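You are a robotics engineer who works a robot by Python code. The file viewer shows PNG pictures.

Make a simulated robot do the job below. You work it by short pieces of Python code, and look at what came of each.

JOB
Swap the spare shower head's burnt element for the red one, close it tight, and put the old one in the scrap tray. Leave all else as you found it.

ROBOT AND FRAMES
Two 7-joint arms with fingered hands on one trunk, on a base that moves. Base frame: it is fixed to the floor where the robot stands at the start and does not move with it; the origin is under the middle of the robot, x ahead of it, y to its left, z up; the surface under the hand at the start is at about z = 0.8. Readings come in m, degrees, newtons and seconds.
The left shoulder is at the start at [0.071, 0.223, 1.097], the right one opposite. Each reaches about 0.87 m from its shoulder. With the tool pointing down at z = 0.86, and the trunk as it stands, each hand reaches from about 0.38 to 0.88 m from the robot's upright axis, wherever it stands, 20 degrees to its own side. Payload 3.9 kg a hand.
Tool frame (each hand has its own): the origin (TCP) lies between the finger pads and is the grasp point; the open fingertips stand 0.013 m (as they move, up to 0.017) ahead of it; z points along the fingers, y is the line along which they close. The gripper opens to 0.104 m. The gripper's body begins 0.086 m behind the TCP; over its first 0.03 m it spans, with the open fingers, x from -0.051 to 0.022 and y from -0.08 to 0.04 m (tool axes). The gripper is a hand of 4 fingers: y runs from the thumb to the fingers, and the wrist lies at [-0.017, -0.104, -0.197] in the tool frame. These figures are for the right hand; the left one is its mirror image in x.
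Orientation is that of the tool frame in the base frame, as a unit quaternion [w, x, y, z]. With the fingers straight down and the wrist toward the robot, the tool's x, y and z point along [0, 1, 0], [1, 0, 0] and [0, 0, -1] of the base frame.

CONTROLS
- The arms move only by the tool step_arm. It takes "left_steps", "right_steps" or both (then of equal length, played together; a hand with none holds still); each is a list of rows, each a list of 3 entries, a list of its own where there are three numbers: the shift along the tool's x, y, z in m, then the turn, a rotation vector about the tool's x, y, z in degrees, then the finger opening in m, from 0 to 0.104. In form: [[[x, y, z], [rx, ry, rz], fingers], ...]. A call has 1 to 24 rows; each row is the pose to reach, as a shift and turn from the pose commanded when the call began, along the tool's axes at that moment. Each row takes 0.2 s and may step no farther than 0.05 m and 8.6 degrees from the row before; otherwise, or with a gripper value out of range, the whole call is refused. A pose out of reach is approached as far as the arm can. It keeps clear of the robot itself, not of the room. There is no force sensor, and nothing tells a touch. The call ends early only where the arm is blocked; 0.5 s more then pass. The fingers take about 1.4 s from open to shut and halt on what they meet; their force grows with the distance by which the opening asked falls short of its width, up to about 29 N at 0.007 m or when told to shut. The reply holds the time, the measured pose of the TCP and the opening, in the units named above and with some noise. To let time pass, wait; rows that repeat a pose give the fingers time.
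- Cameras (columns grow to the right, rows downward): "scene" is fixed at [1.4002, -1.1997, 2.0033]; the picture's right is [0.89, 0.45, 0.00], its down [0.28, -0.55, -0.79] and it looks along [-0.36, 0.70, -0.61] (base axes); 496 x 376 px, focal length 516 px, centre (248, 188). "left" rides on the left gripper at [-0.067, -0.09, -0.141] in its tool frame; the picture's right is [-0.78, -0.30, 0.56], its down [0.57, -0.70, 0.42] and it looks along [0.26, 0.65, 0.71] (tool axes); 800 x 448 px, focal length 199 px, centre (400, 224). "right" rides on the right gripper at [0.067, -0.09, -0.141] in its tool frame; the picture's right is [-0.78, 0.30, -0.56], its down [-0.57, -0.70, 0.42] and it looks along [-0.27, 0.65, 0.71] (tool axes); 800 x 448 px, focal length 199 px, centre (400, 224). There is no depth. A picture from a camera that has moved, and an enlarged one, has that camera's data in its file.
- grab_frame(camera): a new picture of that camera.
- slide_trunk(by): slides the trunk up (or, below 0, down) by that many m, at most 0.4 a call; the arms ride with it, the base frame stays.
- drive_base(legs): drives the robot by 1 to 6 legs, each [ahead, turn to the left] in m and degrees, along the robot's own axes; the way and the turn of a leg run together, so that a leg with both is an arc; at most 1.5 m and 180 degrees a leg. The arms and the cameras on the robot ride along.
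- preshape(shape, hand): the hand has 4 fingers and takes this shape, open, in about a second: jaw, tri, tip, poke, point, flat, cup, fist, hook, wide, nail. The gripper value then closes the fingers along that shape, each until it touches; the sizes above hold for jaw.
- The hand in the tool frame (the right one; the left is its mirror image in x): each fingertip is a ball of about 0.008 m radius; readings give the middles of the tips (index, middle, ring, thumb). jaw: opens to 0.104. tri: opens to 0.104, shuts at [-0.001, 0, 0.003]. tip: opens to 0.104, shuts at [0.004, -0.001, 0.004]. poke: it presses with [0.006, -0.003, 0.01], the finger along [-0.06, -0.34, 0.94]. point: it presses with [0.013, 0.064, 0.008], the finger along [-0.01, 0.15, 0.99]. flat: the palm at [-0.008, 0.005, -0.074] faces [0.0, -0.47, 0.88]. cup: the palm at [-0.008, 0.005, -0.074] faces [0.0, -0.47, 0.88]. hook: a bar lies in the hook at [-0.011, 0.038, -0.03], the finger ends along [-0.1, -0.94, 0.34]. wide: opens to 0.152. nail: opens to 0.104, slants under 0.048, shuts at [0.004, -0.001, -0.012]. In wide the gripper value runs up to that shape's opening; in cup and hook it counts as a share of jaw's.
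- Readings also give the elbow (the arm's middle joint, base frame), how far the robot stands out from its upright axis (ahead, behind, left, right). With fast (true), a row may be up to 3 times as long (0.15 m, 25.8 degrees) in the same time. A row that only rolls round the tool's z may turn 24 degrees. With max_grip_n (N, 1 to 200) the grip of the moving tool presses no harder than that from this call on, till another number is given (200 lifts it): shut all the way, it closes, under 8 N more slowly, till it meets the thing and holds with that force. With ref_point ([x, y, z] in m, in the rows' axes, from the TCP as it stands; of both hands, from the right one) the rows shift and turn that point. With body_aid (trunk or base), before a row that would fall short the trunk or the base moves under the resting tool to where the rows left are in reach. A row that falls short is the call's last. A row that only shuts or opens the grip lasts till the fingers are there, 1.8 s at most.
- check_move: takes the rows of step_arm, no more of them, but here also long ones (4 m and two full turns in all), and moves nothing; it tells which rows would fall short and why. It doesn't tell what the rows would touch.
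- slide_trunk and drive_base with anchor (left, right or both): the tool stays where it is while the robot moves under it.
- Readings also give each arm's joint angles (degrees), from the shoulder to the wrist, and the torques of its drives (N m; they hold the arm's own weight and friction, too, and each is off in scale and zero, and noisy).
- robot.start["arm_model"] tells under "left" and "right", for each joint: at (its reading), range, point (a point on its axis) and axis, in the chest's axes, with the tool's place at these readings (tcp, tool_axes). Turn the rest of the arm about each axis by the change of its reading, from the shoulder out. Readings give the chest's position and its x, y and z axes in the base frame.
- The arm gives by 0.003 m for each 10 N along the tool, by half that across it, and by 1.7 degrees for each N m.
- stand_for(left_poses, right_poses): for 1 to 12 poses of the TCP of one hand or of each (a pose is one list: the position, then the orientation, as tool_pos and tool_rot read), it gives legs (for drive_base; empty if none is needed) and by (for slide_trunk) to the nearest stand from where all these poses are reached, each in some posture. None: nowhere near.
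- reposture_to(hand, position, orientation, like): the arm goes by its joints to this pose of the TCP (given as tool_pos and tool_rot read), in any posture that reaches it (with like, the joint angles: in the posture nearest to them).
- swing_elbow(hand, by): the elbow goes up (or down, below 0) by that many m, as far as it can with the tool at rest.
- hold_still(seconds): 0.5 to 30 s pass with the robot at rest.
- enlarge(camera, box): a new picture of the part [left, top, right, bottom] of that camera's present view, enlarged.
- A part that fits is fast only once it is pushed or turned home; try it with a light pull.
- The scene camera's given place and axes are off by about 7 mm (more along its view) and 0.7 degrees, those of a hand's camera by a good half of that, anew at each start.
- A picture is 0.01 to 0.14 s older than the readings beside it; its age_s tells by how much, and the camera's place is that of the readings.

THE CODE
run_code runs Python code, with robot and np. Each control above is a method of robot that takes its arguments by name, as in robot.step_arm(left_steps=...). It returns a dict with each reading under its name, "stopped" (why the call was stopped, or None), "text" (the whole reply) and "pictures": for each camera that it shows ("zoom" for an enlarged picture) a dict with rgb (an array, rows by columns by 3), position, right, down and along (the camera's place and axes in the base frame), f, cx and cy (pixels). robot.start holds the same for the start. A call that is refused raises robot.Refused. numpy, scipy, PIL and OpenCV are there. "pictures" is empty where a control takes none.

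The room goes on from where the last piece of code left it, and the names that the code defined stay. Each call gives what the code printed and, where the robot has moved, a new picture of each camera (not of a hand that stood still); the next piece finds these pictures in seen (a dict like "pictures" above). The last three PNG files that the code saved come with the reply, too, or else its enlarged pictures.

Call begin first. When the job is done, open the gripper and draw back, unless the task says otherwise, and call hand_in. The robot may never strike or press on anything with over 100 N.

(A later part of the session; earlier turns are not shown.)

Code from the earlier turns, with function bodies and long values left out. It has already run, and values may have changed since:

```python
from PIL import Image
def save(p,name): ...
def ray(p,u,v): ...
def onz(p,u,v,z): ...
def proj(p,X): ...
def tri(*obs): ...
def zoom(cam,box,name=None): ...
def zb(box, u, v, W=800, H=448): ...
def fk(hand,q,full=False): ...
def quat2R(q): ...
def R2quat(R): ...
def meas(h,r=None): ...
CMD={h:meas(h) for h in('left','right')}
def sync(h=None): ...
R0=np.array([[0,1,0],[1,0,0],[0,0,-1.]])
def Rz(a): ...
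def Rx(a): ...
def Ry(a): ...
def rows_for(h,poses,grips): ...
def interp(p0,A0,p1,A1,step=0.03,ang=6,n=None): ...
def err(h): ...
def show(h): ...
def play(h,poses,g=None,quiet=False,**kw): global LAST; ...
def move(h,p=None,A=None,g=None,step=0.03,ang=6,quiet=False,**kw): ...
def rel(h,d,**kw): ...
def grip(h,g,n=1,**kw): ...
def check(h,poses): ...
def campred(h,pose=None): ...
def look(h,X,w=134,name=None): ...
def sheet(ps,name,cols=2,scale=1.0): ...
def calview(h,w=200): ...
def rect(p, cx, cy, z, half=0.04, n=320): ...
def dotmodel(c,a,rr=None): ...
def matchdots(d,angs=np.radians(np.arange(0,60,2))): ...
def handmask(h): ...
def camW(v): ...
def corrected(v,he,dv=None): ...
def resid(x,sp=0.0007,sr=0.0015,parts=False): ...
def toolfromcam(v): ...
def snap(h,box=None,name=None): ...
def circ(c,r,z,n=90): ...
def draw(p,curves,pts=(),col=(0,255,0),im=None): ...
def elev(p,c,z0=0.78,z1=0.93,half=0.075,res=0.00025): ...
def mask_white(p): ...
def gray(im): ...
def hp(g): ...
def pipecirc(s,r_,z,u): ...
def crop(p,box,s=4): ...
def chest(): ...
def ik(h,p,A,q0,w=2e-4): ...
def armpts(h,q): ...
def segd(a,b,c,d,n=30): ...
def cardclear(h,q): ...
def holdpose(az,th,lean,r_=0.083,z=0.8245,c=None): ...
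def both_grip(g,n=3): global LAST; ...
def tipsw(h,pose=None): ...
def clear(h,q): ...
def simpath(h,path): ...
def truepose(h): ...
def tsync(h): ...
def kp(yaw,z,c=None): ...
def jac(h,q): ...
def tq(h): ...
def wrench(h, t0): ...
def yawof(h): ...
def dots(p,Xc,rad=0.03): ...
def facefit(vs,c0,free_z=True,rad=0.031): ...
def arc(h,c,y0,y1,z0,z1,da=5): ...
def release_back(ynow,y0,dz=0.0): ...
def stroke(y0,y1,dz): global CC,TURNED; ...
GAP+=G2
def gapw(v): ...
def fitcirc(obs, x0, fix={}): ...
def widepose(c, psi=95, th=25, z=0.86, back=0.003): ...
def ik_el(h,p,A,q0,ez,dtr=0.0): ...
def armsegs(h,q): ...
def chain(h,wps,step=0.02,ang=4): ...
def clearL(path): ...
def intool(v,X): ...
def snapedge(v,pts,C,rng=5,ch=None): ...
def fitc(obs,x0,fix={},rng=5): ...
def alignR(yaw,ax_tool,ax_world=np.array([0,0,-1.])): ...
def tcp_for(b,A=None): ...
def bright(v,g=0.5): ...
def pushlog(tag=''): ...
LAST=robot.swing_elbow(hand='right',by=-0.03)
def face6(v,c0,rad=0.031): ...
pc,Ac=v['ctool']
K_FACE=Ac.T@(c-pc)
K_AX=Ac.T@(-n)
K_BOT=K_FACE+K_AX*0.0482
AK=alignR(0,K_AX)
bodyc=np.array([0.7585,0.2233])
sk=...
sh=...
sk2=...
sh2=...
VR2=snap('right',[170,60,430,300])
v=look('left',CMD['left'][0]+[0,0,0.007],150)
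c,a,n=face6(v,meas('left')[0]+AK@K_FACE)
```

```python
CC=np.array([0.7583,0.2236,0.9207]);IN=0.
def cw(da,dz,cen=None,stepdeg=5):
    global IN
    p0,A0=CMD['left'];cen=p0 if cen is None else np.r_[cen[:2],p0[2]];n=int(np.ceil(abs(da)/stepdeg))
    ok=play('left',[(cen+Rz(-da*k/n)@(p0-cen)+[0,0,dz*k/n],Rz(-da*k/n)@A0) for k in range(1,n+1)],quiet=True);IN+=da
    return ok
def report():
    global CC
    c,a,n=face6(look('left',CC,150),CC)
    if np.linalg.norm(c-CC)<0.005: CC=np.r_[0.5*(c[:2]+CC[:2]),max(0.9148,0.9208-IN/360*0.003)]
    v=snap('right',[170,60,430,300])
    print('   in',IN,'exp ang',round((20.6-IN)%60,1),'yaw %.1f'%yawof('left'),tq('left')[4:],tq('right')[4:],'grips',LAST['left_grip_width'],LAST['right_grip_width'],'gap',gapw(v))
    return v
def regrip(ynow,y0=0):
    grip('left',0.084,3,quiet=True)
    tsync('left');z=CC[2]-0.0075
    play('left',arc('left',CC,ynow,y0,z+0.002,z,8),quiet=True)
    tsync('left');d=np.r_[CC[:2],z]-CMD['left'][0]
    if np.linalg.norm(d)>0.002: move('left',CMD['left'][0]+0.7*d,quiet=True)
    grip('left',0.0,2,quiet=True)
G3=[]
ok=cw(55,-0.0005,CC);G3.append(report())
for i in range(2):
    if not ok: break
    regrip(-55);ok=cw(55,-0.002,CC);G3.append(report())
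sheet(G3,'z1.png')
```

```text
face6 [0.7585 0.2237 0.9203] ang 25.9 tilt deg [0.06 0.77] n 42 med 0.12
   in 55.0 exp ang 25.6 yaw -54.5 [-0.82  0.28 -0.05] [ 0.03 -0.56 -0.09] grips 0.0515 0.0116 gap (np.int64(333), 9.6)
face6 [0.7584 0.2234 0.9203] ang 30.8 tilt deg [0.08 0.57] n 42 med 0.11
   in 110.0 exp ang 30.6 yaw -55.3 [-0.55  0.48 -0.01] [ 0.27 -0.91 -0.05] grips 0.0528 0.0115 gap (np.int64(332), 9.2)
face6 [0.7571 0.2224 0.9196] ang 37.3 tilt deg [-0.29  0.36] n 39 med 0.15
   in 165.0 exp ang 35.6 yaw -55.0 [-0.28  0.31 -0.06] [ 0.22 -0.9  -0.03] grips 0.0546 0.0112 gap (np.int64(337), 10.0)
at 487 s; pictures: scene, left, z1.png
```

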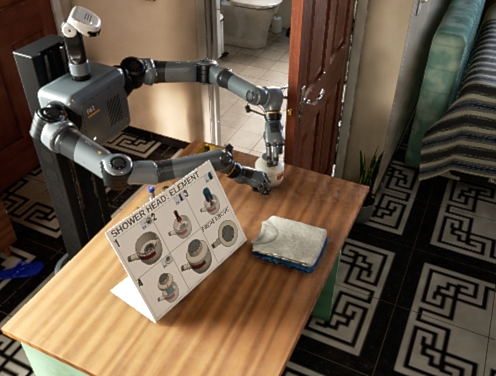

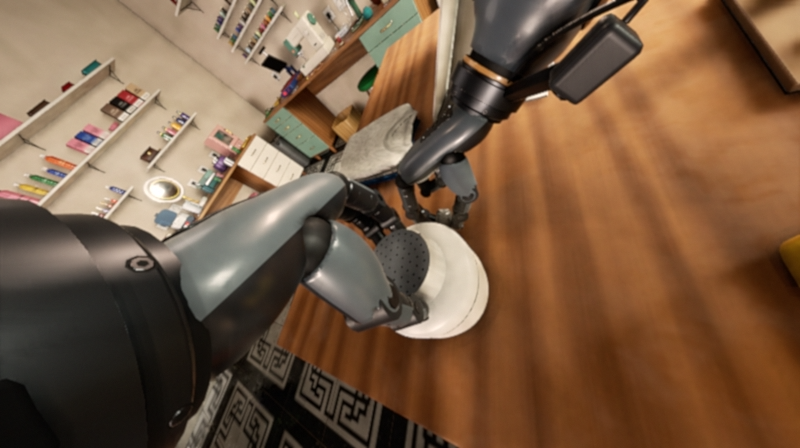

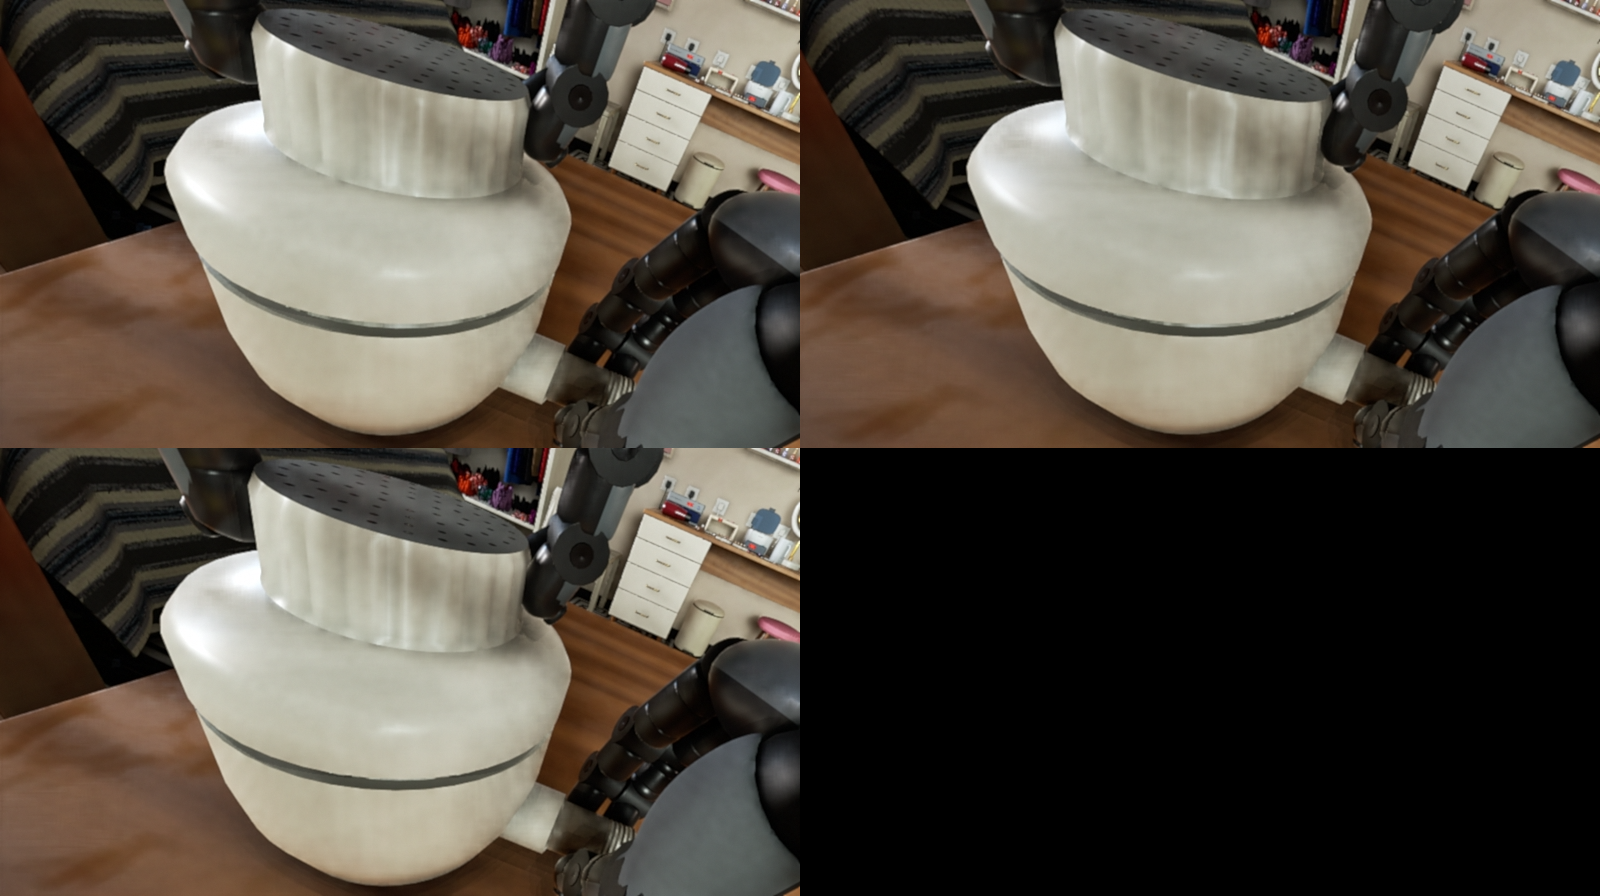

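```python
G4=[]
for i in range(8):
    regrip(-55);ok=cw(55,-0.0015,CC);G4.append(report())
    if not ok or tq('left')[6]<-0.25 or LAST['right_grip_width']<0.009: break
sheet(G4[1::2],'z1.png')
```

```text
face6 [0.7573 0.2221 0.9178] ang 43.3 tilt deg [-0.37  0.51] n 40 med 0.14
   in 220.0 exp ang 40.6 yaw -55.2 [-0.04  0.18 -0.03] [ 0.27 -0.92 -0.04] grips 0.0545 0.0111 gap (np.int64(338), 9.6)
face6 [0.7591 0.2219 0.9179] ang 48.3 tilt deg [-0.1   0.02] n 37 med 0.13
   in 275.0 exp ang 45.6 yaw -55.0 [-0.19  0.49  0.1 ] [ 0.5  -1.16  0.06] grips 0.0519 0.011 gap (np.int64(334), 8.5)
face6 [0.7602 0.2224 0.9196] ang 53.6 tilt deg [-0.22  0.56] n 41 med 0.13
   in 330.0 exp ang 50.6 yaw -55.2 [-0.12  0.48 -0.01] [ 0.44 -1.13 -0.03] grips 0.0518 0.011 gap (np.int64(333), 7.5)
face6 [0.759 0.223 0.917] ang 58.7 tilt deg [-0.07  0.57] n 36 med 0.12
   in 385.0 exp ang 55.6 yaw -55.1 [-0.62 -0.06 -0.09] [ 0.07 -0.69 -0.11] grips 0.052 0.011 gap (np.int64(333), 6.3)
face6 [0.7588 0.2227 0.9162] ang 4.4 tilt deg [-0.08  0.27] n 37 med 0.14
   in 440.0 exp ang 0.6 yaw -55.3 [-0.4   0.19 -0.05] [ 0.33 -1.15 -0.09] grips 0.0524 0.011 gap (np.int64(333), 4.8)
face6 [0.7592 0.2244 0.918 ] ang 10.1 tilt deg [-0.09  0.6 ] n 39 med 0.17
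   in 495.0 exp ang 5.6 yaw -55.1 [-0.38  0.23 -0.02] [ 0.02 -0.84 -0.01] grips 0.0537 0.0113 gap (np.int64(335), 4.0)
face6 [0.758  0.2217 0.9153] ang 15.8 tilt deg [-0.22  0.83] n 42 med 0.13
   in 550.0 exp ang 10.6 yaw -54.8 [-0.25  0.49 -0.01] [ 0.31 -0.86 -0.06] grips 0.0516 0.0112 gap (np.int64(337), 2.3)
face6 [0.7594 0.2222 0.9148] ang 22.1 tilt deg [-0.08  0.32] n 39 med 0.11
   in 605.0 exp ang 15.6 yaw -54.7 [0.11 0.39 0.02] [ 0.44 -1.42  0.06] grips 0.0518 0.0107 gap (np.int64(335), 1.1)
at 553 s; pictures: scene, left, z1.png
```

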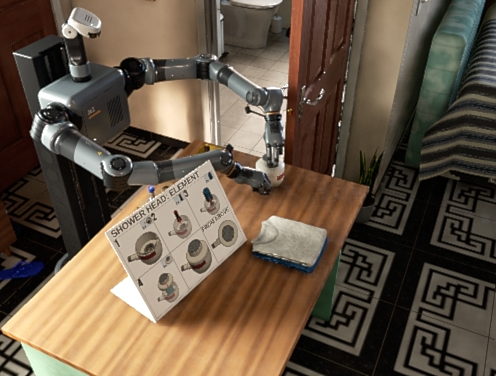

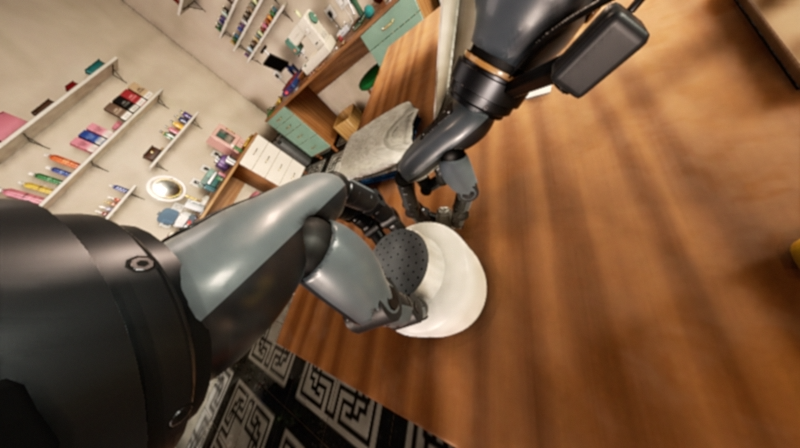

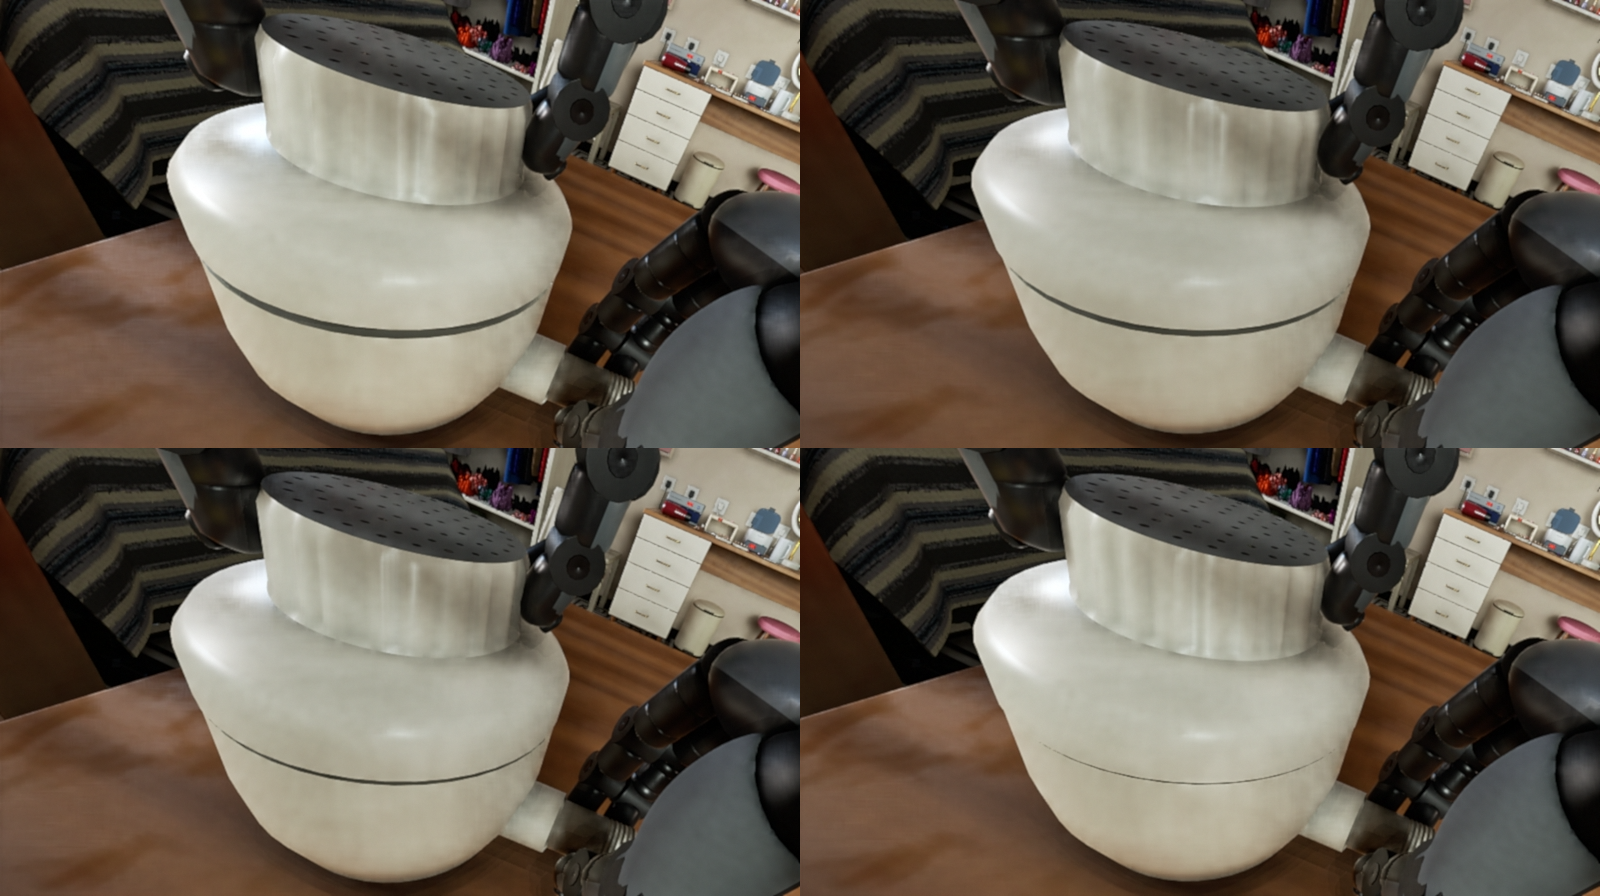

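```python
regrip(-55);ok=cw(55,-0.001,CC);a=report()
regrip(-55)
print('start',tq('left')[4:],tq('right')[4:])
for i in range(9):
    ok=cw(6,-0.0001,CC,3)
    print(IN,'yaw %.1f'%yawof('left'),'lag %.1f'%err('left')[1][2],tq('left')[4:],tq('right')[4:],LAST['left_grip_width'],LAST['right_grip_width'])
    if not ok or tq('left')[6]<-0.35: break
b=report();sheet([a,b],'z1.png')
```

```text
face6 [0.7612 0.2213 0.915 ] ang 26.8 tilt deg [0.36 1.11] n 37 med 0.18
   in 660.0 exp ang 20.6 yaw -55.1 [-0.74  0.58  0.03] [ 0.64 -0.83 -0.07] grips 0.0519 0.0108 gap (np.int64(335), 0.5)
start [-1.2   0.39  0.03] [ 0.21 -0.65 -0.03]
666.0 yaw -5.7 lag -0.1 [-0.98  0.52 -0.07] [ 0.26 -0.84 -0.05] 0.0528 0.0108
672.0 yaw -11.6 lag -0.0 [-0.89  0.47 -0.08] [ 0.28 -0.8  -0.09] 0.0528 0.0108
678.0 yaw -17.8 lag -0.2 [-0.79  0.42 -0.08] [ 0.18 -0.83 -0.06] 0.0527 0.0108
684.0 yaw -23.7 lag -0.1 [-0.81  0.51 -0.05] [ 0.22 -0.77 -0.07] 0.0527 0.0108
690.0 yaw -29.6 lag 0.0 [-0.76  0.36 -0.09] [ 0.17 -0.74 -0.09] 0.0527 0.0108
696.0 yaw -36.0 lag -0.4 [-0.89  0.28 -0.02] [ 0.41 -0.85 -0.07] 0.0519 0.0108
702.0 yaw -41.7 lag -0.1 [-0.62  0.34 -0.12] [ 0.24 -0.84 -0.05] 0.0519 0.0106
708.0 yaw -47.7 lag -0.1 [-0.45  0.39 -0.15] [ 0.29 -1.01 -0.05] 0.0522 0.0105
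714.0 yaw -53.4 lag 0.2 [-0.51  0.18 -0.16] [ 0.03 -0.95 -0.03] 0.0522 0.0105
face6 [0.7618 0.2241 0.9154] ang 36.1 tilt deg [-0.31  1.  ] n 37 med 0.17
   in 714.0 exp ang 26.6 yaw -53.4 [-0.51  0.18 -0.16] [ 0.03 -0.95 -0.03] grips 0.0522 0.0105 gap (np.int64(304), 0.5)
at 573 s; pictures: scene, z1.png
```

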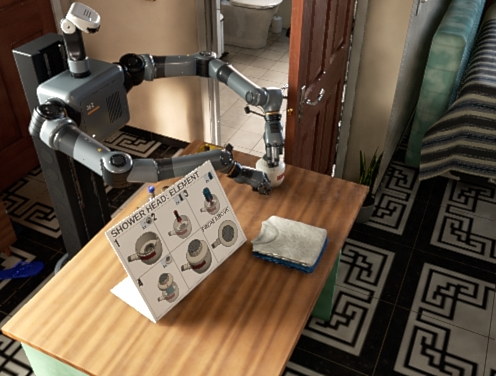

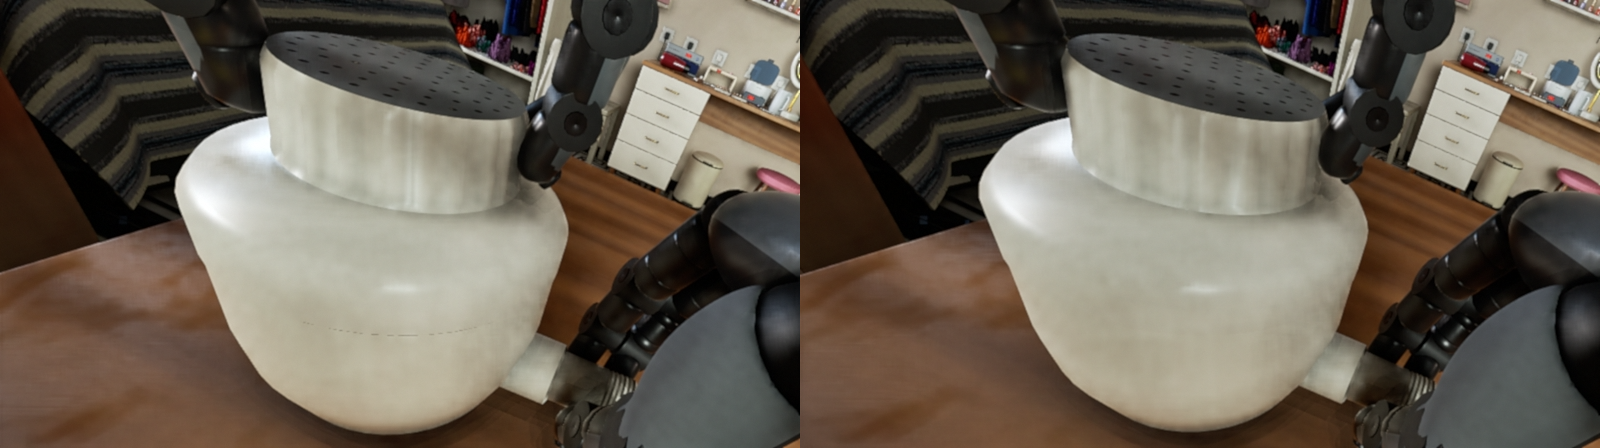

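```python
regrip(-54,-8)
print('start',tq('left')[4:],tq('right')[4:]);face6(look('left',CC,150),CC)
G5=[snap('right',[170,60,430,300])]
for i in range(9):
    ok=cw(4,-0.0001,CC,2)
    print(IN,'yaw %.1f'%yawof('left'),'lag %.1f'%err('left')[1][2],tq('left')[4:],tq('right')[4:],LAST['left_grip_width'],LAST['right_grip_width'])
    face6(look('left',CC,150),CC)
    if not ok or tq('left')[6]<-0.42 or LAST['right_grip_width']<0.008: break
G5.append(snap('right',[170,60,430,300]));sheet(G5,'z1.png')
```

```text
start [-1.15  0.51  0.  ] [ 0.29 -0.59 -0.11]
face6 [0.7581 0.223  0.9153] ang 37.6 tilt deg [-0.17  0.67] n 41 med 0.12
718.0 yaw -11.4 lag 0.6 [-0.98  0.71 -0.07] [-0.01 -0.91 -0.04] 0.0536 0.0103
face6 [0.7592 0.2227 0.9151] ang 36.6 tilt deg [-0.37  0.58] n 42 med 0.11
722.0 yaw -15.8 lag 0.2 [-0.64  0.67 -0.2 ] [ 0.02 -1.06 -0.01] 0.0533 0.0103
face6 [0.7585 0.2227 0.9148] ang 32.7 tilt deg [-0.53  0.53] n 42 med 0.12
726.0 yaw -19.1 lag 1.0 [-0.51  0.61 -0.27] [-0.04 -1.06 -0.02] 0.0536 0.0103
face6 [0.7592 0.2227 0.9148] ang 29.4 tilt deg [-0.86  0.58] n 42 med 0.11
730.0 yaw -23.3 lag 0.8 [-0.37  0.33 -0.33] [-0.25 -1.03  0.02] 0.0532 0.0103
face6 [0.7593 0.2243 0.9155] ang 24.8 tilt deg [-1.    0.66] n 42 med 0.1
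734.0 yaw -27.3 lag 0.7 [-0.42  0.21 -0.25] [-0.25 -0.97 -0.07] 0.0532 0.0102
face6 [0.7603 0.2231 0.9152] ang 20.9 tilt deg [-0.96  0.58] n 42 med 0.11
738.0 yaw -31.2 lag 0.8 [-0.46  0.   -0.42] [-0.43 -0.93 -0.05] 0.0525 0.0102
face6 [0.7606 0.2239 0.9157] ang 16.1 tilt deg [-0.89  0.71] n 42 med 0.11
742.0 yaw -35.0 lag 1.0 [ 0.01 -0.39 -0.48] [-0.73 -0.91 -0.06] 0.0525 0.0101
face6 [0.7614 0.2244 0.9151] ang 13.0 tilt deg [-1.87  0.37] n 42 med 0.12
at 584 s; pictures: scene, left, z1.png
```

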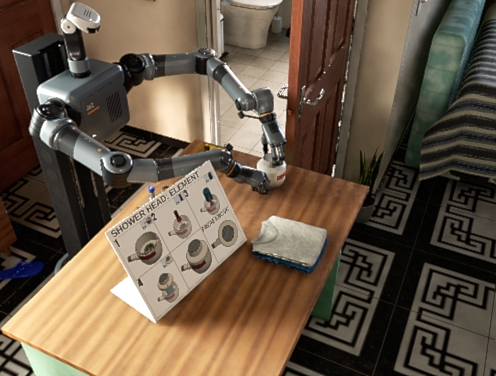

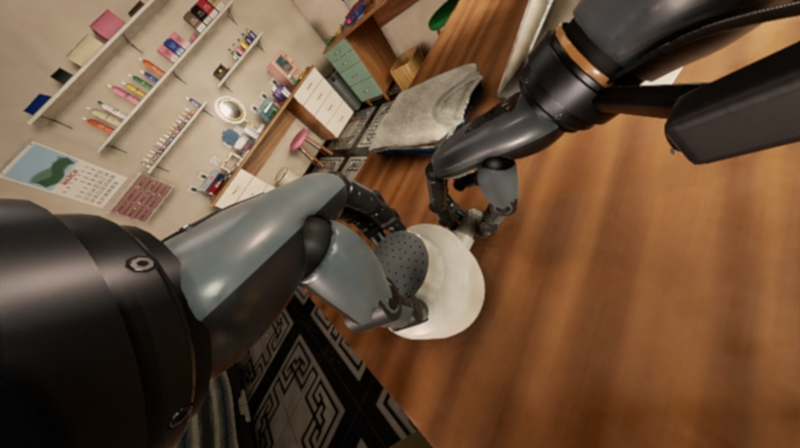

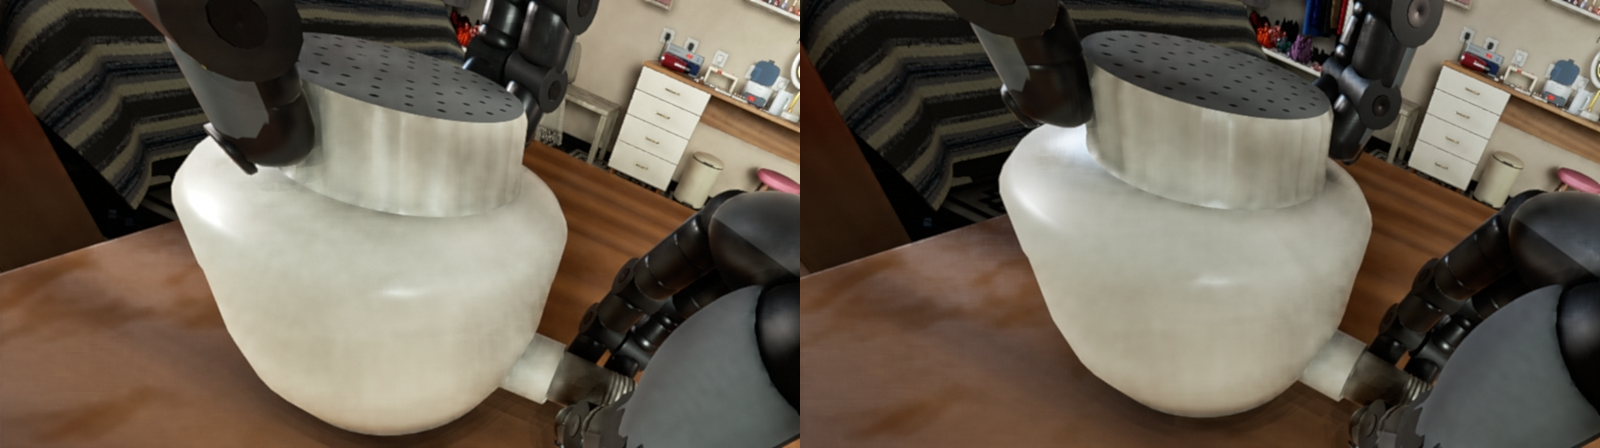

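```python
cw(-4,0,CC,2);print(tq('left')[4:])
grip('left',0.084,3,quiet=True)
tsync('left');play('left',arc('left',CC,-31,-8,0.909,0.909,8),quiet=True)
rel('left',[0,0,0.03],quiet=True)
VL2=look('left',CC+[0,-0.02,-0.03],200,'z1.png')
c,a,n=face6(look('left',CC,150),CC)
snap('right',[170,60,430,300],'z2.png');print(LAST['right_fingertips'])
```

```text
[-0.24 -0.31 -0.2 ]
Traceback (most recent call last):
  File "code116", line 4, in <module>
    tsync('left');play('left',arc('left',CC,-31,-8,0.909,0.909,8),quiet=True)
                  ~~~~^^^^^^^^^^^^^^^^^^^^^^^^^^^^^^^^^^^^^^^^^^^^^^^^^^^^^^^
  File "code8", line 37, in play
    LAST=robot.step_arm(**{h+'_steps':rows_for(h,ps,gs[i:i+24])},**kw)
Refused: row 1 steps farther than a row can; nothing moved
at 586 s; pictures: scene, left
```

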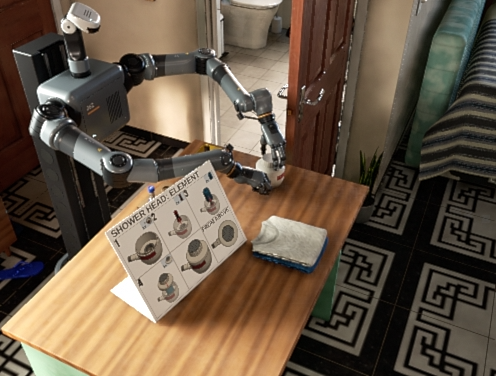

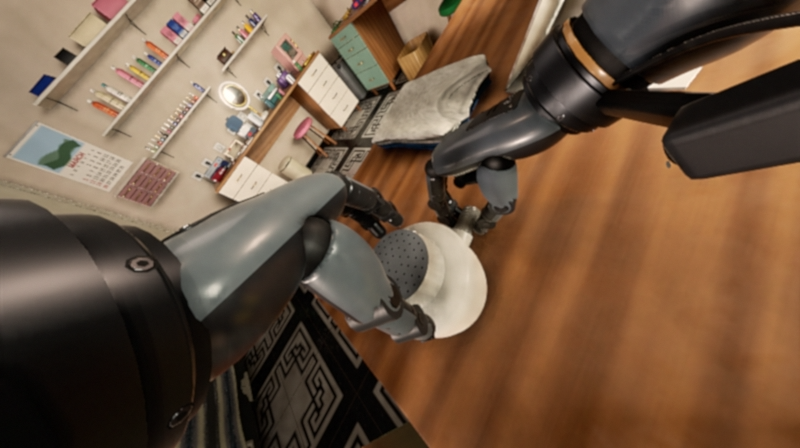

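```python
tsync('left');move('left',*kp(-8,0.94,CC),step=0.008,ang=4)
VL2=look('left',CC+[0,-0.025,-0.04],170,'z1.png')
c,a,n=face6(look('left',CC,150),CC)
snap('right',[170,60,430,300],'z2.png');print(LAST['right_fingertips'])
```

```text
left pos [0.7608 0.2221 0.9398] err mm [-0.1 -0.8 -0.2] deg [ 0.2 -0.2 -0.1] grip 0.0851 q [67.0, 68.2, -64.5, 100.0, 63.6, -58.8, 45.2] t 587.8
face6 [0.7595 0.2233 0.9146] ang 19.6 tilt deg [-0.37  0.71] n 54 med 0.1
[[0.0073, 0.0127, 0.004], [-0.011, 0.0114, 0.0037], [-0.03, -0.004, -0.0641], [-0.001, -0.0192, 0.0026]]
at 588 s; pictures: scene, left, z1.png, z2.png
```

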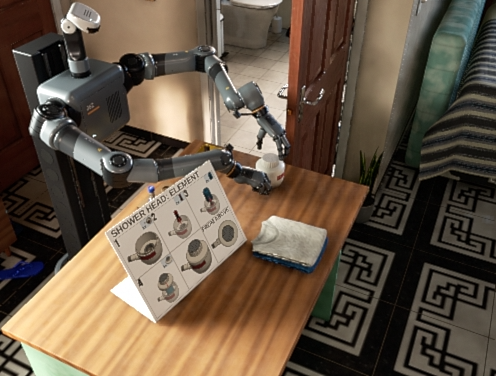

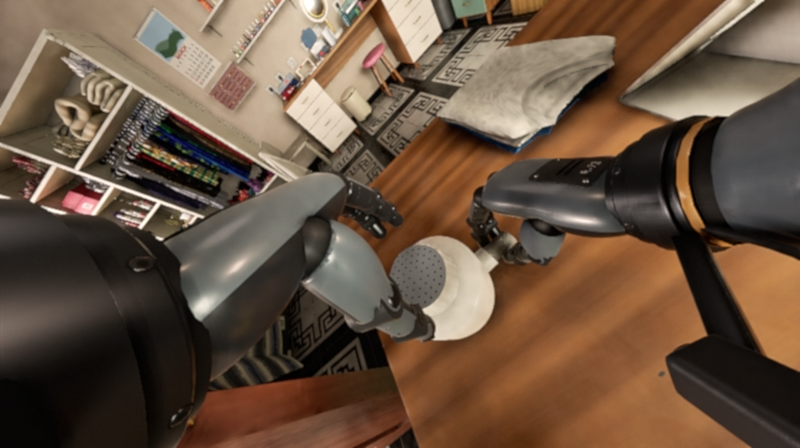

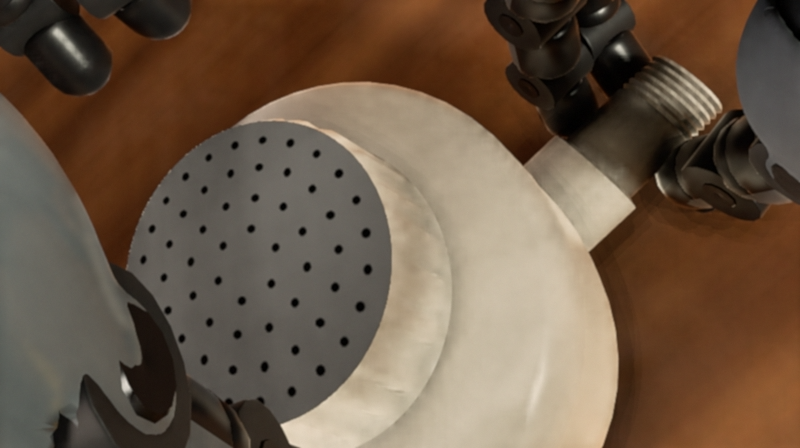

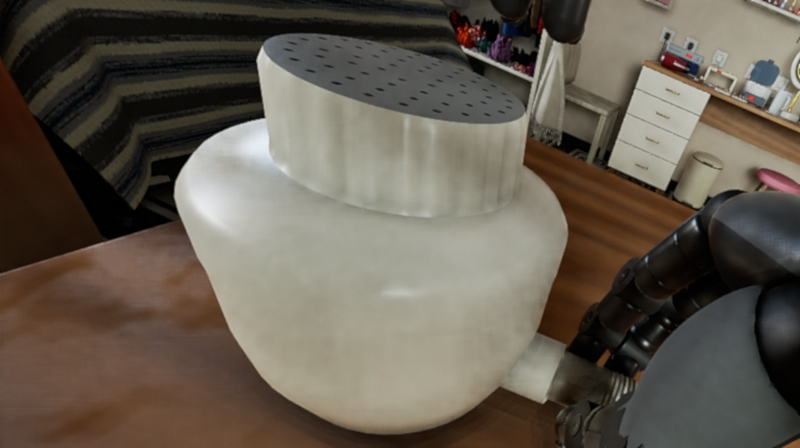

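```python
def pipeaz(v,c,a,b):
    m=(onz(v,*a,0.824)+onz(v,*b,0.824))/2;return np.degrees(np.arctan2(m[1]-c[1],m[0]-c[0]))%360
print('pipe az',pipeaz(VL2,c-n*0.09,(557,137),(635,207)))
CC=np.r_[c[:2],0.9148]
tsync('left');move('left',*kp(-8,0.9065,CC),step=0.007,quiet=True)
grip('left',0.0,2,quiet=True);print('start',tq('left')[4:]);face6(look('left',CC,150),CC)
for i in range(7):
    ok=cw(3,-0.0002,CC,1.5)
    print('yaw %.1f'%yawof('left'),'lag %.1f'%err('left')[1][2],tq('left')[4:],tq('right')[4:],LAST['left_grip_width'],LAST['right_grip_width'])
    face6(look('left',CC,150),CC)
    if not ok or tq('left')[6]<-0.55 or LAST['right_grip_width']<0.008: break
a_=snap('right',[170,60,430,300])
cw(-4,0,CC,2)
play('left',[CMD['left']]*4,[0.056,0.064,0.074,0.084],quiet=True)
tsync('left');rel('left',[0,0,0.015],step=0.008,quiet=True);move('left',*kp(-8,0.94,CC),step=0.008,ang=4)
VL2=look('left',CC+[0,-0.025,-0.04],170,'z1.png')
c,a,n=face6(look('left',CC,150),CC)
sheet([a_,snap('right',[170,60,430,300])],'z2.png')
```

```text
pipe az 275.4755822284535
start [-1.13  0.52  0.02]
face6 [0.7588 0.223  0.9151] ang 19.7 tilt deg [-0.34  0.75] n 45 med 0.13
yaw -10.5 lag 0.5 [-0.74  0.7  -0.16] [-0.01 -0.98 -0.01] 0.053 0.0096
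face6 [0.7593 0.2225 0.9156] ang 18.4 tilt deg [-0.67  0.64] n 46 med 0.15
yaw -13.3 lag 0.7 [-0.32  0.76 -0.24] [-0.06 -1.26  0.05] 0.0529 0.0097
face6 [0.7599 0.2209 0.9139] ang 17.0 tilt deg [-1.19  0.28] n 45 med 0.13
yaw -15.8 lag 1.2 [-0.26  0.57 -0.29] [-0.11 -1.31  0.01] 0.0529 0.0097
face6 [0.7621 0.2226 0.9159] ang 15.4 tilt deg [-1.56  0.3 ] n 44 med 0.13
yaw -18.6 lag 1.4 [ 0.06  0.15 -0.44] [-0.39 -1.32 -0.01] 0.0529 0.0096
face6 [0.7618 0.2224 0.9156] ang 12.8 tilt deg [-2.26  0.14] n 45 med 0.14
yaw -21.0 lag 2.0 [ 0.33 -0.09 -0.57] [-0.81 -1.38 -0.05] 0.0533 0.0097
face6 [0.7616 0.2226 0.9159] ang 11.1 tilt deg [-3.09 -0.31] n 43 med 0.14
left pos [0.7594 0.224  0.9402] err mm [-0.1  0.7  0.2] deg [ 0.1 -0.1  0.3] grip 0.0843 q [65.9, 68.0, -63.3, 100.1, 63.1, -59.5, 45.2] t 598.8
face6 [0.757  0.2218 0.9139] ang 21.7 tilt deg [-0.44  0.85] n 58 med 0.1
at 599 s; pictures: scene, z1.png, z2.png
```

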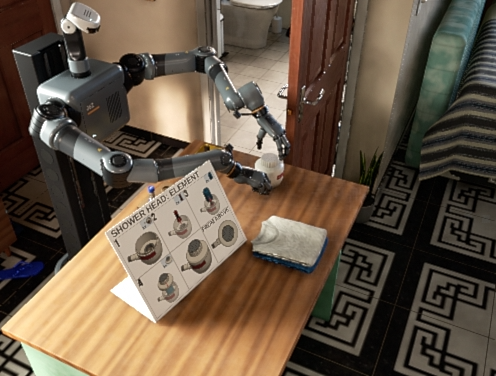

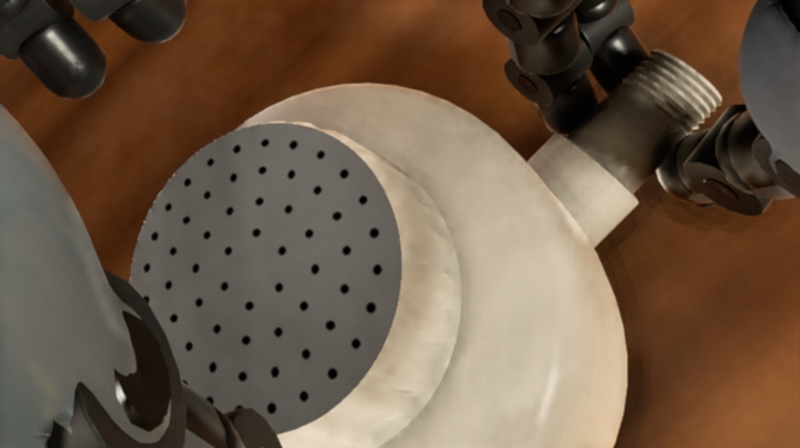

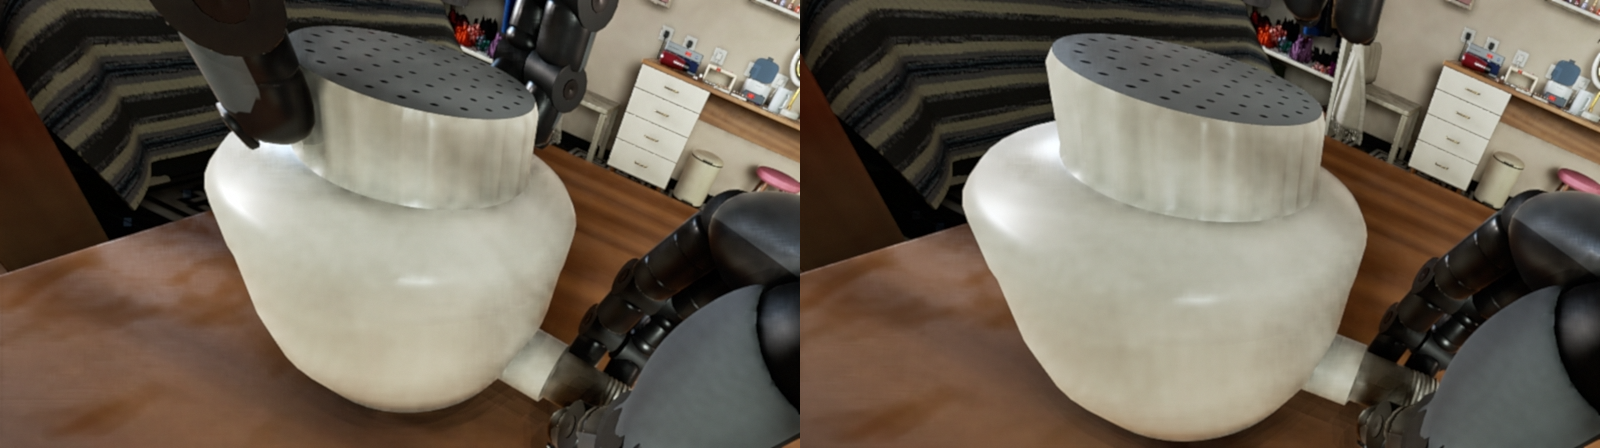

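```python
az=pipeaz(VL2,c-n*0.09,(559,133),(639,202));print('pipe az',az,'cap minus pipe',a-az,'before',19.6-275.48)
tsync('left');move('left',[0.72,0.27,1.02],Rz(-25)@R0,step=0.015)
play('right',[CMD['right']]*7,[0.012,0.016,0.02,0.025,0.03,0.036,0.044])
tsync('right')
path=chain('right',[(CMD['right'][0]+[-0.005,-0.003,0.035],CMD['right'][1])],0.01);w=simpath('right',path)
if min(w.values())>0.045: play('right',path)
VL2=look('left',CC+[0,-0.025,-0.04],170,'z1.png');c,a,n=face6(look('left',CC,130),CC)
VC=snap('left');save(VC,'z2.png')
```

```text
pipe az 277.29376938095083 cap minus pipe -255.56939389516444 before -255.88000000000002
left pos [0.7218 0.2697 1.0207] err mm [ 1.8 -0.3  0.7] deg [-0.1  0.2 -0.4] grip 0.0843 q [66.8, 80.1, -53.4, 102.6, 88.3, -61.0, 14.9] t 600.8
right pos [0.7689 0.1398 0.8254] err mm [ 0.1 -0.6 -1.1] deg [ 0.3 -0.6  0. ] grip 0.0412 q [70.6, 20.0, -66.2, 59.9, -140.5, 40.0, -112.3] t 603.0
right min clearance {'card': 0.055, 'door': 0.241, 'elems': 0.136} ik err 0.000 end q [  73.   23.  -65.   65. -138.   44. -113.]
right pos [0.7652 0.1377 0.8612] err mm [ 0.2  0.8 -0.6] deg [ 0.1 -0.  -0. ] grip 0.0413 q [72.7, 23.2, -65.3, 65.0, -138.3, 43.8, -112.1] t 604.4
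face6 [0.7572 0.2219 0.9146] ang 21.2 tilt deg [0.03 0.03] n 60 med 0.08
at 604 s; pictures: scene, right, left, z1.png, z2.png
```

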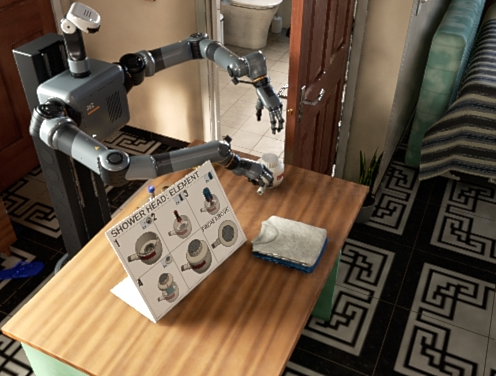

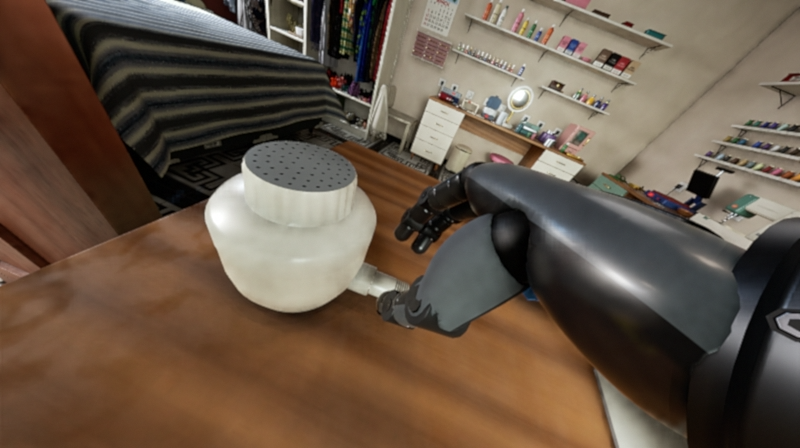

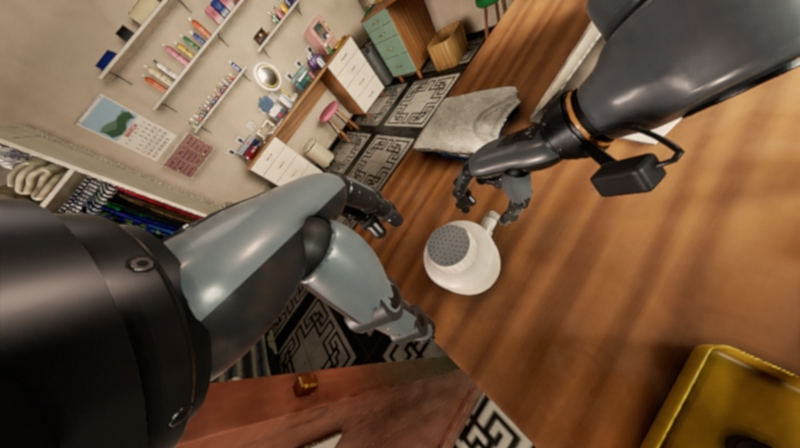

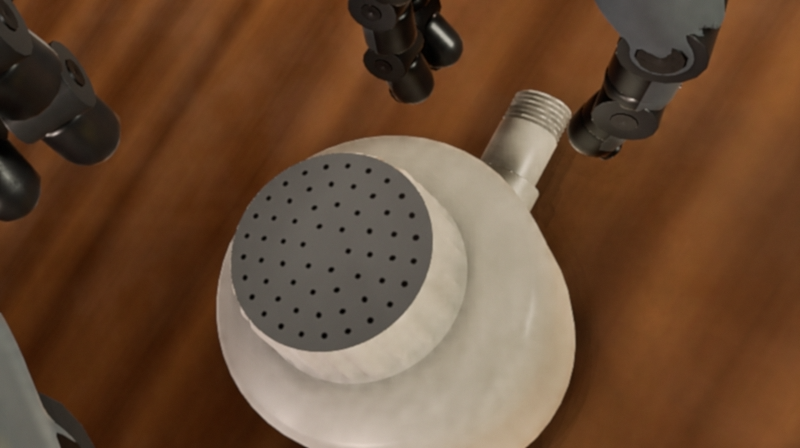

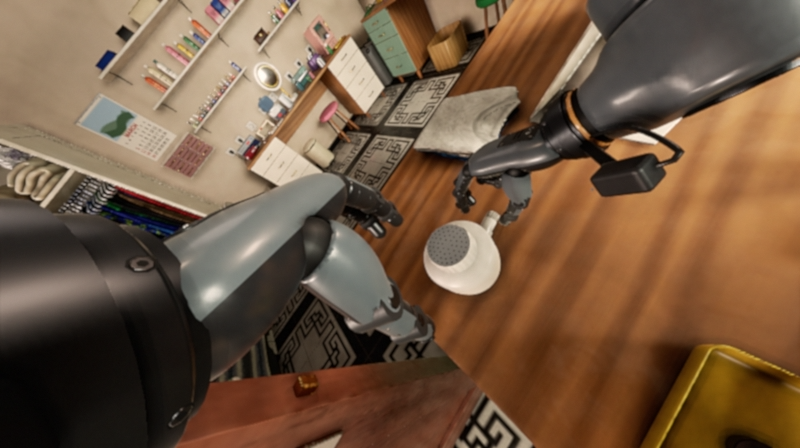

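```python
tsync('right')
path=chain('right',[([0.72,0.12,0.91],Rz(0)@Ry(-15)@Rx(35)@R0),([0.58,0.06,1.0],Rx(30)@R0),([0.48,-0.04,1.06],Rx(10)@R0),([0.46,-0.12,1.08],R0)],0.016)
w=simpath('right',path);t=check('right',path[::2]);print(t)
if min(w.values())>0.045 and 'every row' in t:
    for i in range(0,len(path),6):
        if not play('right',path[i:i+6],quiet=True): break
        c=clear('right',LAST['right_joint angles']);print(c,LAST['right_elbow'],LAST['right_joint angles'])
        if min(c.values())<0.045: break
        if path[i+6:] and min(simpath('right',path[i+6:]).values())<0.042: break
    tsync('left');move('left',[0.68,0.2,1.03],Rz(-65)@R0,step=0.02)
    VCL=snap('left');VCR=snap('right')
    Image.fromarray(crop(VCL,[380,0,620,220],4)).save('z1.png');Image.fromarray(crop(VCR,[280,60,500,280],4)).save('z2.png')
```

```text
right min clearance {'card': 0.057, 'door': 0.245, 'elems': 0.135} ik err 0.000 end q [  75.   83.  -35.  135.  -94.   95. -110.]
every row is in reach
right fingertips at the last pose, as now bent (base frame): [[0.489, -0.111, 1.077], [0.489, -0.131, 1.077], [0.453, -0.149, 1.135], [0.429, -0.119, 1.078]]
{'card': 0.08, 'door': 0.268, 'elems': 0.15} [0.4247, -0.3289, 1.0556] [65.2, 37.7, -59.4, 91.3, -143.8, 45.5, -95.6]
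right min clearance {'card': 0.076, 'door': 0.271, 'elems': 0.135} ik err 0.000 end q [  77.   83.  -36.  135.  -93.   94. -110.]
{'card': 0.085, 'door': 0.298, 'elems': 0.17} [0.4121, -0.3623, 1.0828] [66.7, 46.4, -55.2, 105.9, -131.8, 59.2, -95.3]
right min clearance {'card': 0.076, 'door': 0.304, 'elems': 0.135} ik err 0.000 end q [  76.   83.  -35.  135.  -93.   95. -110.]
{'card': 0.075, 'door': 0.346, 'elems': 0.14} [0.4003, -0.3886, 1.1204] [69.8, 54.5, -50.4, 116.9, -118.7, 71.3, -94.1]
right min clearance {'card': 0.076, 'door': 0.359, 'elems': 0.135} ik err 0.000 end q [  76.   83.  -35.  135.  -93.   95. -110.]
{'card': 0.095, 'door': 0.422, 'elems': 0.145} [0.3791, -0.4145, 1.1608] [75.5, 63.7, -46.0, 127.1, -108.6, 85.0, -96.2]
right min clearance {'card': 0.101, 'door': 0.436, 'elems': 0.15} ik err 0.000 end q [  76.   83.  -36.  135.  -93.   94. -110.]
{'card': 0.116, 'door': 0.501, 'elems': 0.166} [0.3383, -0.444, 1.1948] [77.8, 74.8, -39.8, 133.1, -97.7, 93.6, -103.4]
right min clearance {'card': 0.117, 'door': 0.516, 'elems': 0.167} ik err 0.000 end q [  76.   83.  -36.  135.  -93.   94. -110.]
{'card': 0.119, 'door': 0.543, 'elems': 0.175} [0.3013, -0.4659, 1.2051] [76.3, 83.0, -35.8, 134.9, -93.1, 94.9, -110.3]
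left pos [0.6794 0.2004 1.0282] err mm [-0.6  0.4 -1.8] deg [-0.1 -0.1 -0.2] grip 0.0843 q [68.5, 74.0, -48.0, 98.7, 111.1, -70.4, -25.5] t 615.8
at 616 s; pictures: scene, right, left, z1.png, z2.png
```

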